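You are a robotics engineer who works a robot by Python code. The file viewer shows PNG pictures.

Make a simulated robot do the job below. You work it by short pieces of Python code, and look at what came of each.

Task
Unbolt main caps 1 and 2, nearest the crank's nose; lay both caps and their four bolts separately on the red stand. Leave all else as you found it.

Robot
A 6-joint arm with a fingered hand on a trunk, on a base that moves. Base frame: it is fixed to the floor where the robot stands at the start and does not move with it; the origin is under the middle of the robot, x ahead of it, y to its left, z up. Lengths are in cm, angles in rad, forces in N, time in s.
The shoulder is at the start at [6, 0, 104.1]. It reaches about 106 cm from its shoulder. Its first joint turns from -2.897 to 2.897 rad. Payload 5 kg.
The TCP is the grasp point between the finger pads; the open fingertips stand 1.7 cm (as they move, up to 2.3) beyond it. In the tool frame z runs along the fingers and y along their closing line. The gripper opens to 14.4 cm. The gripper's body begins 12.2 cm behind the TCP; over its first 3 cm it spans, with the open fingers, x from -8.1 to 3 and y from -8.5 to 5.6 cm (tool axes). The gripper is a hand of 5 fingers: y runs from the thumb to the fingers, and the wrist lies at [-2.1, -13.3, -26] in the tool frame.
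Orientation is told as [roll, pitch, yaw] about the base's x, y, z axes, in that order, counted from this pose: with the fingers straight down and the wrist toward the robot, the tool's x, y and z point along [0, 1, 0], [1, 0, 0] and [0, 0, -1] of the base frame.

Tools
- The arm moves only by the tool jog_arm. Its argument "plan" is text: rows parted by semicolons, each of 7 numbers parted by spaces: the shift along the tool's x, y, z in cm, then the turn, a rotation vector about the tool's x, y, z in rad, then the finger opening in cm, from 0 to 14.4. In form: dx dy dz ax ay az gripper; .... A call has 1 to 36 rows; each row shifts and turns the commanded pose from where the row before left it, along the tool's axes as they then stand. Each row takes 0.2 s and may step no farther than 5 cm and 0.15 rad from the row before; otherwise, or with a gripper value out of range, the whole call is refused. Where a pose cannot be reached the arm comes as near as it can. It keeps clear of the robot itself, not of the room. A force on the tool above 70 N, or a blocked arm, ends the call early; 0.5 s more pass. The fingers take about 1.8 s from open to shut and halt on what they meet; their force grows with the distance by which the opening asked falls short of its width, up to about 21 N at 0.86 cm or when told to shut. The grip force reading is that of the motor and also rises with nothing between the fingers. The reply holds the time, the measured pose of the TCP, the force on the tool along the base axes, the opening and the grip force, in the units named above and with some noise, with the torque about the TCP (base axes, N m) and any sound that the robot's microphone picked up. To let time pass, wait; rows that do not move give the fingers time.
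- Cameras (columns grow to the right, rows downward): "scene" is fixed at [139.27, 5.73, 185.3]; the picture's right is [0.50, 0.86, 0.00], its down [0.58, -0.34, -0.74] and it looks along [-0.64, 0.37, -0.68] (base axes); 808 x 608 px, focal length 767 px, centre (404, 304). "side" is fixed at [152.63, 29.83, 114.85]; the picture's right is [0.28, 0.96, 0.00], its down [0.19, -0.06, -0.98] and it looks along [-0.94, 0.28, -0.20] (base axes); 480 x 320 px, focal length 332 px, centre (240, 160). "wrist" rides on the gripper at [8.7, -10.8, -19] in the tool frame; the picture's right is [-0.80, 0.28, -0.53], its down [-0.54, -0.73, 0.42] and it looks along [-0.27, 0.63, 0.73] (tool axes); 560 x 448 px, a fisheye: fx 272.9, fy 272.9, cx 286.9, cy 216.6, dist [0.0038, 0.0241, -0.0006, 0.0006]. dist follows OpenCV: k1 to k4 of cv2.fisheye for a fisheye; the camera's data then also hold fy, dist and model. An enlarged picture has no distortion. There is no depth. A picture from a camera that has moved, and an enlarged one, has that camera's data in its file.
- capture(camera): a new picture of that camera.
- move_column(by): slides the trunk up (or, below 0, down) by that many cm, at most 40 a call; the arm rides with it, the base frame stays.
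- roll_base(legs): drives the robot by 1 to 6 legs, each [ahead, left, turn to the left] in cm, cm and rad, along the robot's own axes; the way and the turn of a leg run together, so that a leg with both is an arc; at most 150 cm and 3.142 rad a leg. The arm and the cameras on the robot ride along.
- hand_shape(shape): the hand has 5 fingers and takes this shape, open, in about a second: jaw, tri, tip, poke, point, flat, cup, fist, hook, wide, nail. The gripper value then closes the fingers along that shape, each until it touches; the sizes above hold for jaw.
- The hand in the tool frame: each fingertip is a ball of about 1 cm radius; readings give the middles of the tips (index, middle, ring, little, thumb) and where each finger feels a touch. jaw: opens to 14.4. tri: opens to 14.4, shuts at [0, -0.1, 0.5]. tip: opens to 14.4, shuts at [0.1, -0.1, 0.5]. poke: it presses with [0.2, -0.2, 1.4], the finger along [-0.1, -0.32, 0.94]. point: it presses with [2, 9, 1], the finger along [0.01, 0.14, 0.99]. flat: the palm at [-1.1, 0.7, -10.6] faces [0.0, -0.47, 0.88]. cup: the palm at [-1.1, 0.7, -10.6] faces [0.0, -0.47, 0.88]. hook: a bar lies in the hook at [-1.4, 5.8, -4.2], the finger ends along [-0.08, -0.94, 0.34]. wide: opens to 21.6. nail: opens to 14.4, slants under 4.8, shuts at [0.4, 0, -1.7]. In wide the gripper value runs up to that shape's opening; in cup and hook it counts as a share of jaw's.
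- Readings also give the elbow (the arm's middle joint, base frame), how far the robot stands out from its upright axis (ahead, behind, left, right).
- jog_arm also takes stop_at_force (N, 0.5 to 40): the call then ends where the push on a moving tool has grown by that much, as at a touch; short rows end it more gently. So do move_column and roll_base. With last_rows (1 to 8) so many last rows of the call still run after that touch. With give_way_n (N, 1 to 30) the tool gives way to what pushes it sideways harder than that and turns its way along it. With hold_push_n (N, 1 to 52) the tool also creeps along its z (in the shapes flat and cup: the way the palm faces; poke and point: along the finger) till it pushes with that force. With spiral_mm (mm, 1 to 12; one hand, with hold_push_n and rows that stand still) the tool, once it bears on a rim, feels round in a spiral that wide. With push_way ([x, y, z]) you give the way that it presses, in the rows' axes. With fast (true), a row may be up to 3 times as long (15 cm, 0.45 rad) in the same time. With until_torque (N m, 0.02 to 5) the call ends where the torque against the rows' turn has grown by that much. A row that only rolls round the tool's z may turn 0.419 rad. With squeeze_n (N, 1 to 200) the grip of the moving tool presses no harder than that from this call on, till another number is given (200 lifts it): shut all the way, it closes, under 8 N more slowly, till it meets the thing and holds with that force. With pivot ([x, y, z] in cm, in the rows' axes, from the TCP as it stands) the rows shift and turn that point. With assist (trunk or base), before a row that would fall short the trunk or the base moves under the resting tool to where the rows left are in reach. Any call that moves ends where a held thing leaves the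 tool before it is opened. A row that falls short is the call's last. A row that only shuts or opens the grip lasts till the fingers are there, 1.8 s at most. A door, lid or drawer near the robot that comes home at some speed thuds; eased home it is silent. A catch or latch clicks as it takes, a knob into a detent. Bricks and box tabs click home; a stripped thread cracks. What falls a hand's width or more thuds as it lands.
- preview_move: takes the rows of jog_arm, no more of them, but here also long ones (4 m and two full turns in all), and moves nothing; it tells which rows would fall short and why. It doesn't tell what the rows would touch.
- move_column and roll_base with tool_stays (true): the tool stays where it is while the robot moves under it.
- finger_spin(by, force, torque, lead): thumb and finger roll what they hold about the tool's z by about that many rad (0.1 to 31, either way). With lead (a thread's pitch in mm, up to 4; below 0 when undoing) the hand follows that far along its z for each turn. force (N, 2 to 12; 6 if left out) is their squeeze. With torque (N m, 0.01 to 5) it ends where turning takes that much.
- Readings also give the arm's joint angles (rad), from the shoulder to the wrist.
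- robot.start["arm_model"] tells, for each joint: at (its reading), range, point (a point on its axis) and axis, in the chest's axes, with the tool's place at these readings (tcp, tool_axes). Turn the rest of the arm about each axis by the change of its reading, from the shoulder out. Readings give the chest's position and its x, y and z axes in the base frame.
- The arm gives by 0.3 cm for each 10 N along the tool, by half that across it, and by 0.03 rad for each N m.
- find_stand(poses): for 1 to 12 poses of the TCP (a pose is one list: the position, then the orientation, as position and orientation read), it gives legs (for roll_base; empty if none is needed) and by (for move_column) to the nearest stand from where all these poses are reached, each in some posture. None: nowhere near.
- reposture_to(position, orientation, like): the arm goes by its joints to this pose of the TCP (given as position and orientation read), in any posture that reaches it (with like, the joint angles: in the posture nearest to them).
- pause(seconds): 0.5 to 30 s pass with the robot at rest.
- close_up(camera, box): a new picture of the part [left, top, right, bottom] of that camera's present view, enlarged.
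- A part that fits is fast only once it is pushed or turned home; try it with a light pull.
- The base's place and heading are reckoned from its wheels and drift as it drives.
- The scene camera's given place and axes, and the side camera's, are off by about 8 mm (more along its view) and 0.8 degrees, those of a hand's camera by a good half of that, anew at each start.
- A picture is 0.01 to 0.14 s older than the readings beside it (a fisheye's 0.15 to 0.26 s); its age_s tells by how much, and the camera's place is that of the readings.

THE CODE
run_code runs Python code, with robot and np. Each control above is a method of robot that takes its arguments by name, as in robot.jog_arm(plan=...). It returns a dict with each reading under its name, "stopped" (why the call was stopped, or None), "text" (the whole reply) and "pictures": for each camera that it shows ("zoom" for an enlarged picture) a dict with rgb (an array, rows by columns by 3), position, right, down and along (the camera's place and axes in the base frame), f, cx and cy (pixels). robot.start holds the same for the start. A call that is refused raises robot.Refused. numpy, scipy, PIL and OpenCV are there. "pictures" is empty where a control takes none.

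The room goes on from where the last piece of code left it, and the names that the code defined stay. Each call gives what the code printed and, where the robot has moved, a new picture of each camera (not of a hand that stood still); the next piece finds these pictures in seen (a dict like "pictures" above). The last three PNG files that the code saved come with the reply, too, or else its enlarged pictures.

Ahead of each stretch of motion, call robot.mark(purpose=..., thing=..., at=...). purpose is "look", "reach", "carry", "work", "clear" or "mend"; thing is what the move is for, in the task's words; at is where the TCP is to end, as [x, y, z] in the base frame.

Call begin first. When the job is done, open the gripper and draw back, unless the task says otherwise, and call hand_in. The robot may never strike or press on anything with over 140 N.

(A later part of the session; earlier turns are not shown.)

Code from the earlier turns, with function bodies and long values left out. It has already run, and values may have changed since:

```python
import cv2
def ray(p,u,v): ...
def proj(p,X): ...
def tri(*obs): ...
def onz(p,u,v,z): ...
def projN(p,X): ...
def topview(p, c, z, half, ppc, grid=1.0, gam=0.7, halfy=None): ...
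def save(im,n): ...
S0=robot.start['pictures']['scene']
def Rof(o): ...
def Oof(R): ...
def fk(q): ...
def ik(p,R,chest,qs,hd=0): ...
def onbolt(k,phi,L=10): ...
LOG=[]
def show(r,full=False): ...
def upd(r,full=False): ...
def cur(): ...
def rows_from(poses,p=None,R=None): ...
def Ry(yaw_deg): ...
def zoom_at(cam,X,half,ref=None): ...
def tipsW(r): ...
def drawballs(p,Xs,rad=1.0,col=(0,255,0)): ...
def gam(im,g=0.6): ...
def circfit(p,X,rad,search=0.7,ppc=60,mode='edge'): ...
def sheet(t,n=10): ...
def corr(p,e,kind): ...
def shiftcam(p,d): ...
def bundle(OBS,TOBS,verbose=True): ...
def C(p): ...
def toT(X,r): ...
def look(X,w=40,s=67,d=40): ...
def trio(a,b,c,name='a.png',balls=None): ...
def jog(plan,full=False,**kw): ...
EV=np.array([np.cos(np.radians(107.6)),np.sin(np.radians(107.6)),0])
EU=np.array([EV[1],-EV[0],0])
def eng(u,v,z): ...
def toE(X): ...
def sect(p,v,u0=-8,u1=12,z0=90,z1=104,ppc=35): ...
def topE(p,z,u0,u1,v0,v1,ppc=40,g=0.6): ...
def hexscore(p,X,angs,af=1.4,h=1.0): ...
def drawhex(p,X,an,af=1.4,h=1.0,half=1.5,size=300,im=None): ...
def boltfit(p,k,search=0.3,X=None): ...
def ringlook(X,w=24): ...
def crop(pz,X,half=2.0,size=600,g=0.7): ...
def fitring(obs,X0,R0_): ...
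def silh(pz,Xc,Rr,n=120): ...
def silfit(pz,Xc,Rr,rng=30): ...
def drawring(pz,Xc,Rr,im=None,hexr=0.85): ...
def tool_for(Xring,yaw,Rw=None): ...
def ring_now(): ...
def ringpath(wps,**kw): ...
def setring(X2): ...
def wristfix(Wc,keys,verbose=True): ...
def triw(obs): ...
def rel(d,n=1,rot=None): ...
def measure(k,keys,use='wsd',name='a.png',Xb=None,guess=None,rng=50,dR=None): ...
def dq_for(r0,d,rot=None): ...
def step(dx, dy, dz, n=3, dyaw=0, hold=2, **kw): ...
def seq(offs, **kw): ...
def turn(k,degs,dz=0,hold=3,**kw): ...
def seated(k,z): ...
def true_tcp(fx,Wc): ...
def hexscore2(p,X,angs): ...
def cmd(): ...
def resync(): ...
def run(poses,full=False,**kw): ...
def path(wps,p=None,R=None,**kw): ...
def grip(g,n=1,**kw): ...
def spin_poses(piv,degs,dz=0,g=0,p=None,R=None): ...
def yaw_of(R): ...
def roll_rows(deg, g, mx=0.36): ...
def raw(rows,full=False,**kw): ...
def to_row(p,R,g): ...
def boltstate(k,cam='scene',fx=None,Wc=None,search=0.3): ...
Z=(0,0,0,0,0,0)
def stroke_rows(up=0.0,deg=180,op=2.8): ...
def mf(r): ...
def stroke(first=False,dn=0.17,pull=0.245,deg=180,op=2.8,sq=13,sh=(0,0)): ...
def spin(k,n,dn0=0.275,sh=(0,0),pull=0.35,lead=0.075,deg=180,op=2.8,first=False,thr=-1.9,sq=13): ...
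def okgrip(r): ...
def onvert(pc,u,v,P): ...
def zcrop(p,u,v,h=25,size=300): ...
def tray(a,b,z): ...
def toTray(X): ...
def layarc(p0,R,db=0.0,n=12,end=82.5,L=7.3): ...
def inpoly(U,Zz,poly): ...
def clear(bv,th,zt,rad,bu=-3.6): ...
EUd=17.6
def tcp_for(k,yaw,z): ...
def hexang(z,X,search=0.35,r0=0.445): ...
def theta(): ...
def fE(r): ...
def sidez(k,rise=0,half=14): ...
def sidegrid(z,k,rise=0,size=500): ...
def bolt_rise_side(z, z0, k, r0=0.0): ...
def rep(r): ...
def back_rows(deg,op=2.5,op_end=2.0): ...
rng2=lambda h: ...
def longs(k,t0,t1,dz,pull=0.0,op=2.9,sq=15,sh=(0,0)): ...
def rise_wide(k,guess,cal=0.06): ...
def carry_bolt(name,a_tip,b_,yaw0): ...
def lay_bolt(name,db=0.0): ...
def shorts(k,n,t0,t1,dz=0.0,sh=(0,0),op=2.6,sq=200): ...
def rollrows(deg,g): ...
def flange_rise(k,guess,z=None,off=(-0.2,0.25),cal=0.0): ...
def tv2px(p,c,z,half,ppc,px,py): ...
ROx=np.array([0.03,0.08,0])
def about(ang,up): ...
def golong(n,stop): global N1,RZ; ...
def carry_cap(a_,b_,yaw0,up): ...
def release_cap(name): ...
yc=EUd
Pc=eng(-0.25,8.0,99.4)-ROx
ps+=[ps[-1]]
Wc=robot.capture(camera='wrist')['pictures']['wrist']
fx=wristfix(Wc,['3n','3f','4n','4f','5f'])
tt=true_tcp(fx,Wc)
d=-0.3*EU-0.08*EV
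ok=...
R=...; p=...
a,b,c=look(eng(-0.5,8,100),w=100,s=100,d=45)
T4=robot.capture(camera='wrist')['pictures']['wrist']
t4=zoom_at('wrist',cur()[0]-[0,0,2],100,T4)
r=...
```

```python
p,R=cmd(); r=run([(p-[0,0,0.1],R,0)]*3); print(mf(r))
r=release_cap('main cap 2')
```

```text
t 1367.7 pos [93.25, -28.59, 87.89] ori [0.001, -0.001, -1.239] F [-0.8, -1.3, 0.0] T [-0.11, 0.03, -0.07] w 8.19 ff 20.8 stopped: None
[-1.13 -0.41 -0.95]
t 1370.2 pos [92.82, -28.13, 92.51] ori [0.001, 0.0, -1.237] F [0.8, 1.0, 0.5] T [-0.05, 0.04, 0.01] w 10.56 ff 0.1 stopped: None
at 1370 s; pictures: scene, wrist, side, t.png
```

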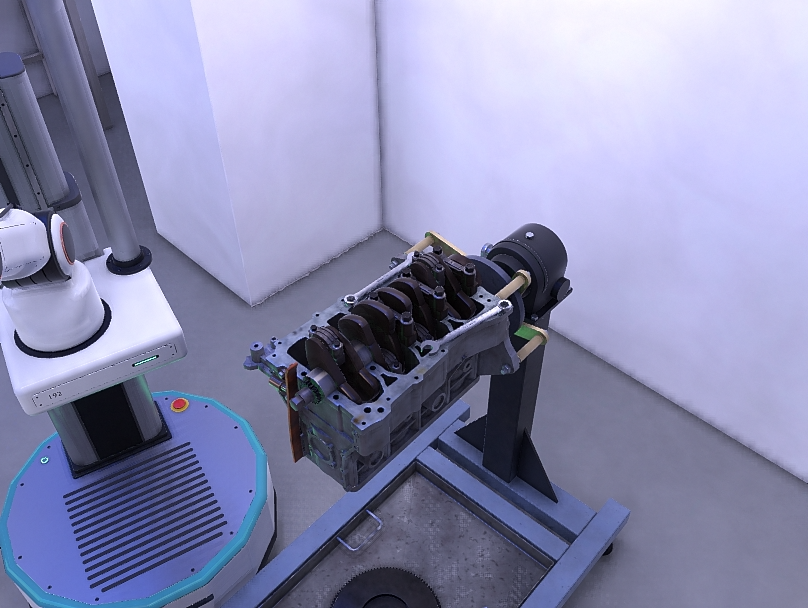

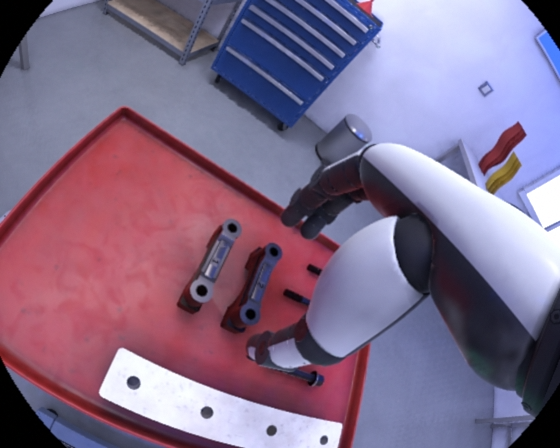

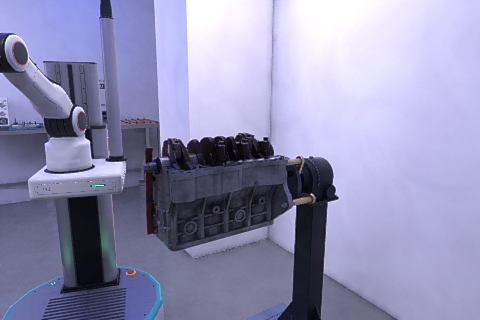

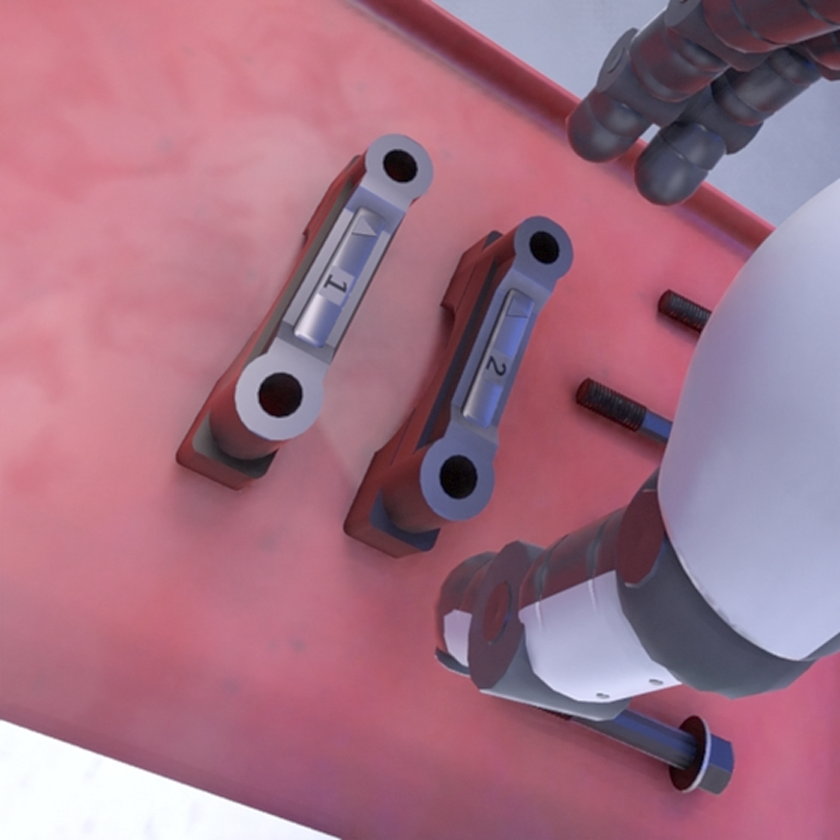

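```python
robot.mark(purpose='clear',thing='red stand',at=[66,-12,114])
p,R=cmd()
ps=path([(p+[-3,1.5,6],R,12),((66,-12,114),Ry(-60),14.4)],step=3.8,blend=4); ps+=[ps[-1]]*2
r=run(ps)
T5=robot.capture(camera='wrist')['pictures']['wrist']; t5=C(zoom_at('wrist',tray(15,17,85),75,T5))
save(np.hstack([cv2.resize(gam(t5['rgb'],0.75),(760,760),interpolation=cv2.INTER_CUBIC),topview(t5,tray(15,16,0)[:2],84.5,19,20,grid=2)]),'a.png')
Sn=robot.capture(camera='scene')['pictures']['scene']; S_=robot.start['pictures']['scene']
cr=lambda im: cv2.resize(im[200:500,230:590],None,fx=2.2,fy=2.2,interpolation=cv2.INTER_CUBIC)
save(np.hstack([gam(cr(S_['rgb']),0.7),gam(cr(Sn['rgb']),0.7)]),'b.png')
ez=zoom_at('scene',eng(0,15,98),140,S0); save(cv2.resize(gam(ez['rgb'],0.65),None,fx=1.5,fy=1.5,interpolation=cv2.INTER_CUBIC),'c.png')
print([ (round(x['clock']),x.get('sound') or x.get('sounds')) for x in LOG if x.get('sound') or x.get('sounds')], [k for k in set().union(*[set(x.keys()) for x in LOG])])
```

```text
t 1373.9 pos [65.87, -11.86, 113.96] ori [0.0, -0.003, -1.05] F [0.6, 0.5, 0.1] T [0.01, -0.02, 0.0] w 14.3 ff 0.2 stopped: None
[] ['chest axes', 'stopped in row 8', 'orientation', 'joint angles', 'text', 'clock', 'stopped in row 7', 'position', 'finger_force', 'chest position', 'pictures', 'mean force', 'fingertips', 'stopped in row 9', 'trunk travel left (down, up)', 'shape', 'fingers rolled', "joints allow a turn about the tool's z of", 'stopped in row 2', 'robot x, y, heading', 'touch', 'strokes', 'stands out', 'elbow', 'stopped', 'wrist_torque', 'contact_force', 'grip_width', 'stopped in row 6', 'stopped in row 5']
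at 1374 s; pictures: scene, wrist, side, a.png, b.png, c.png
```

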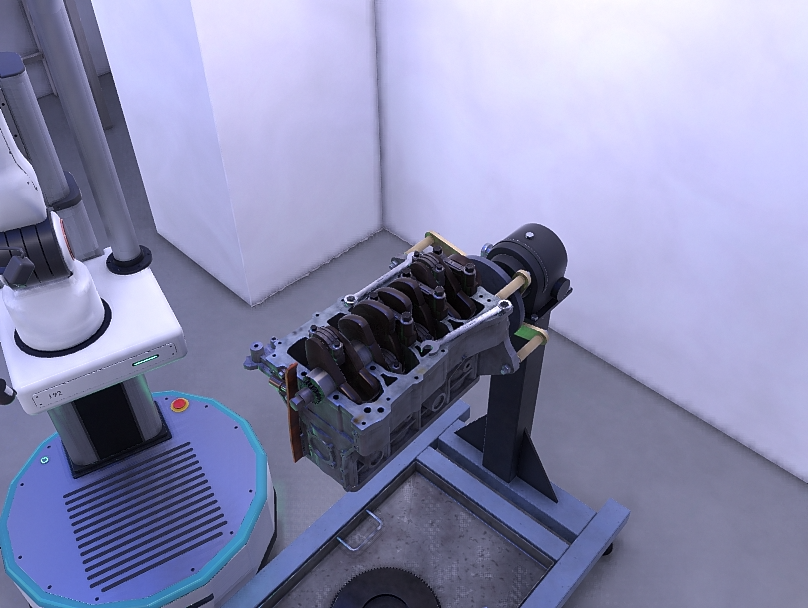

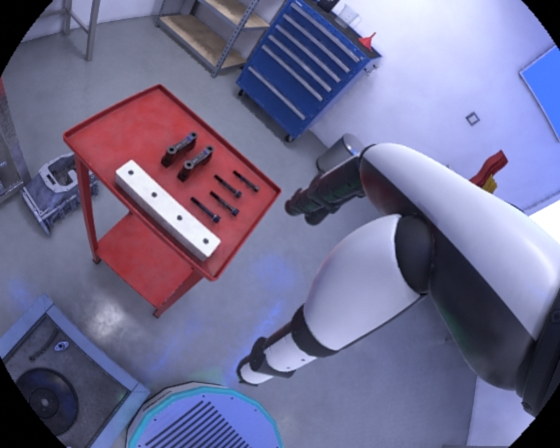

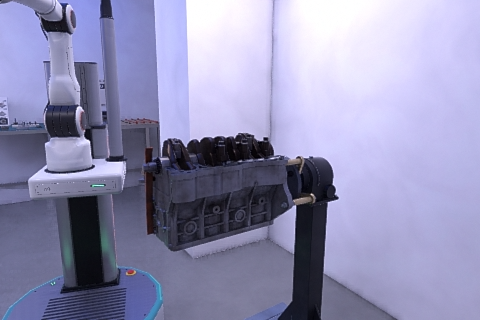

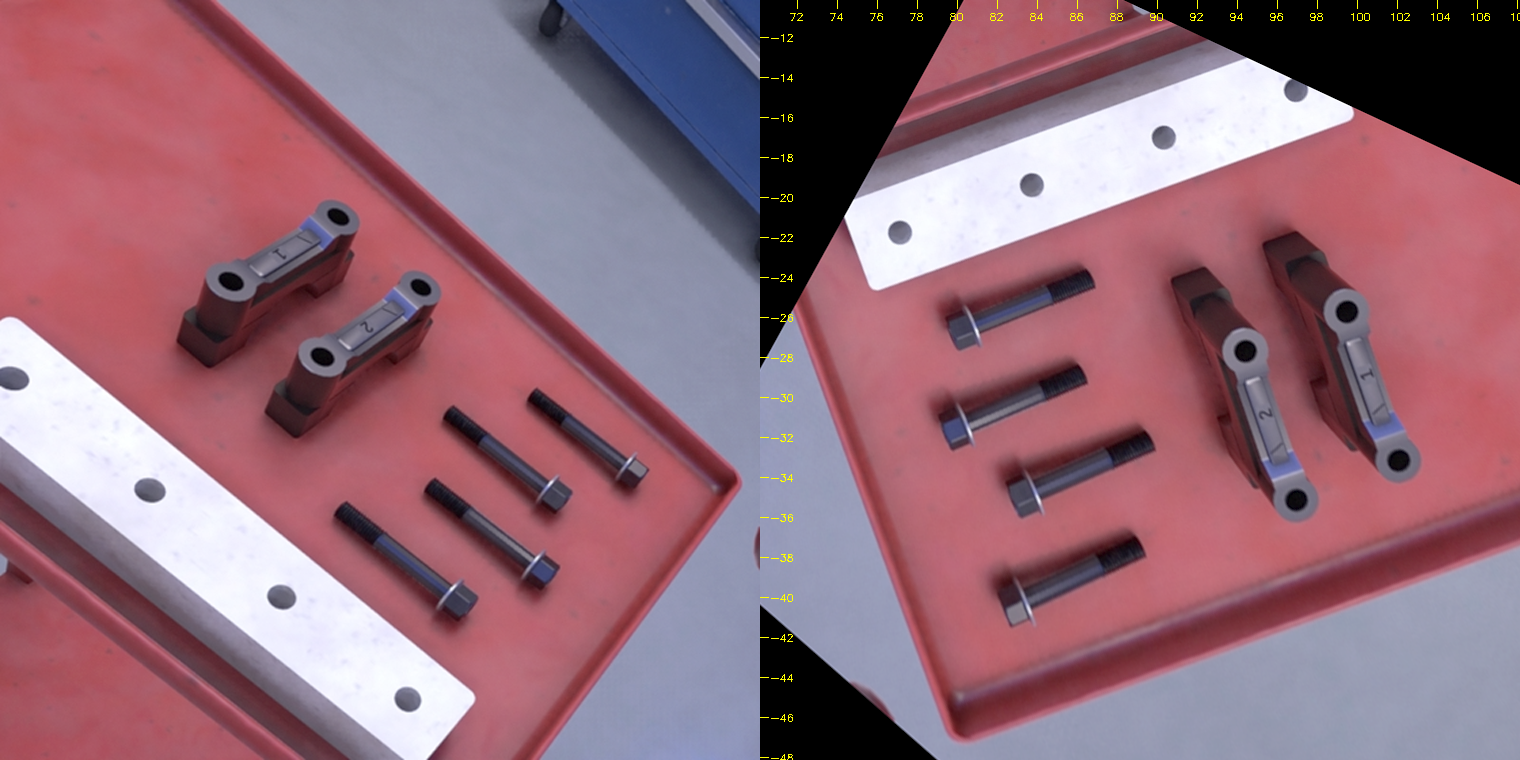

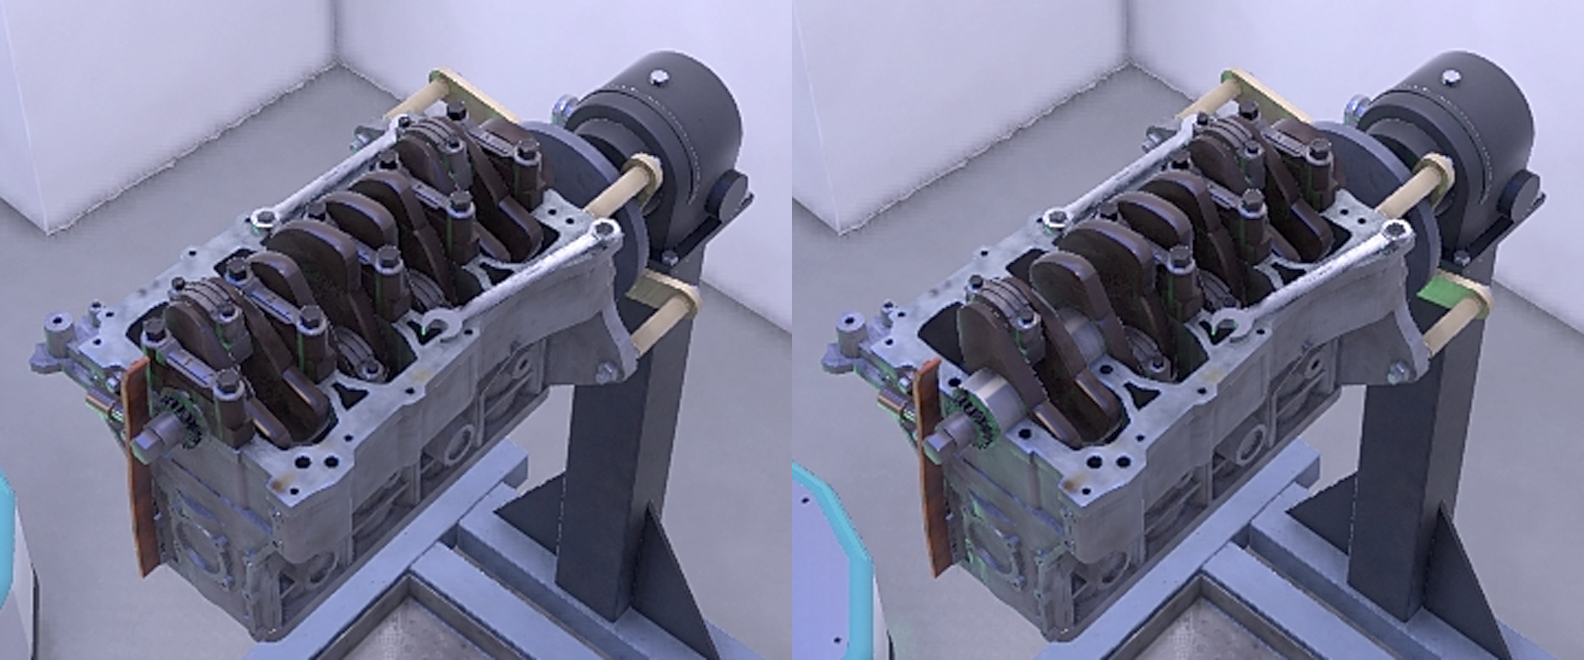

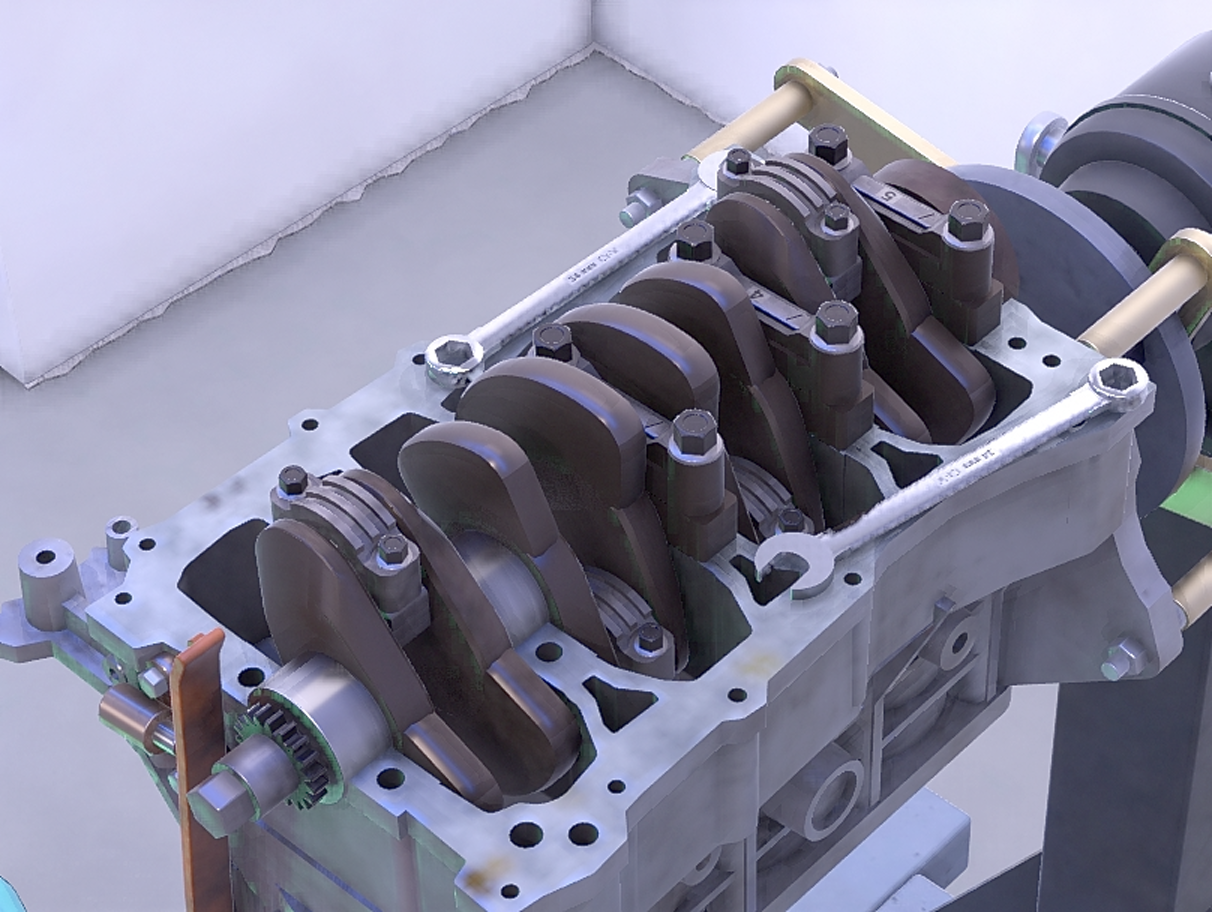

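Request:
hand_in()

```text
Handed in.
```

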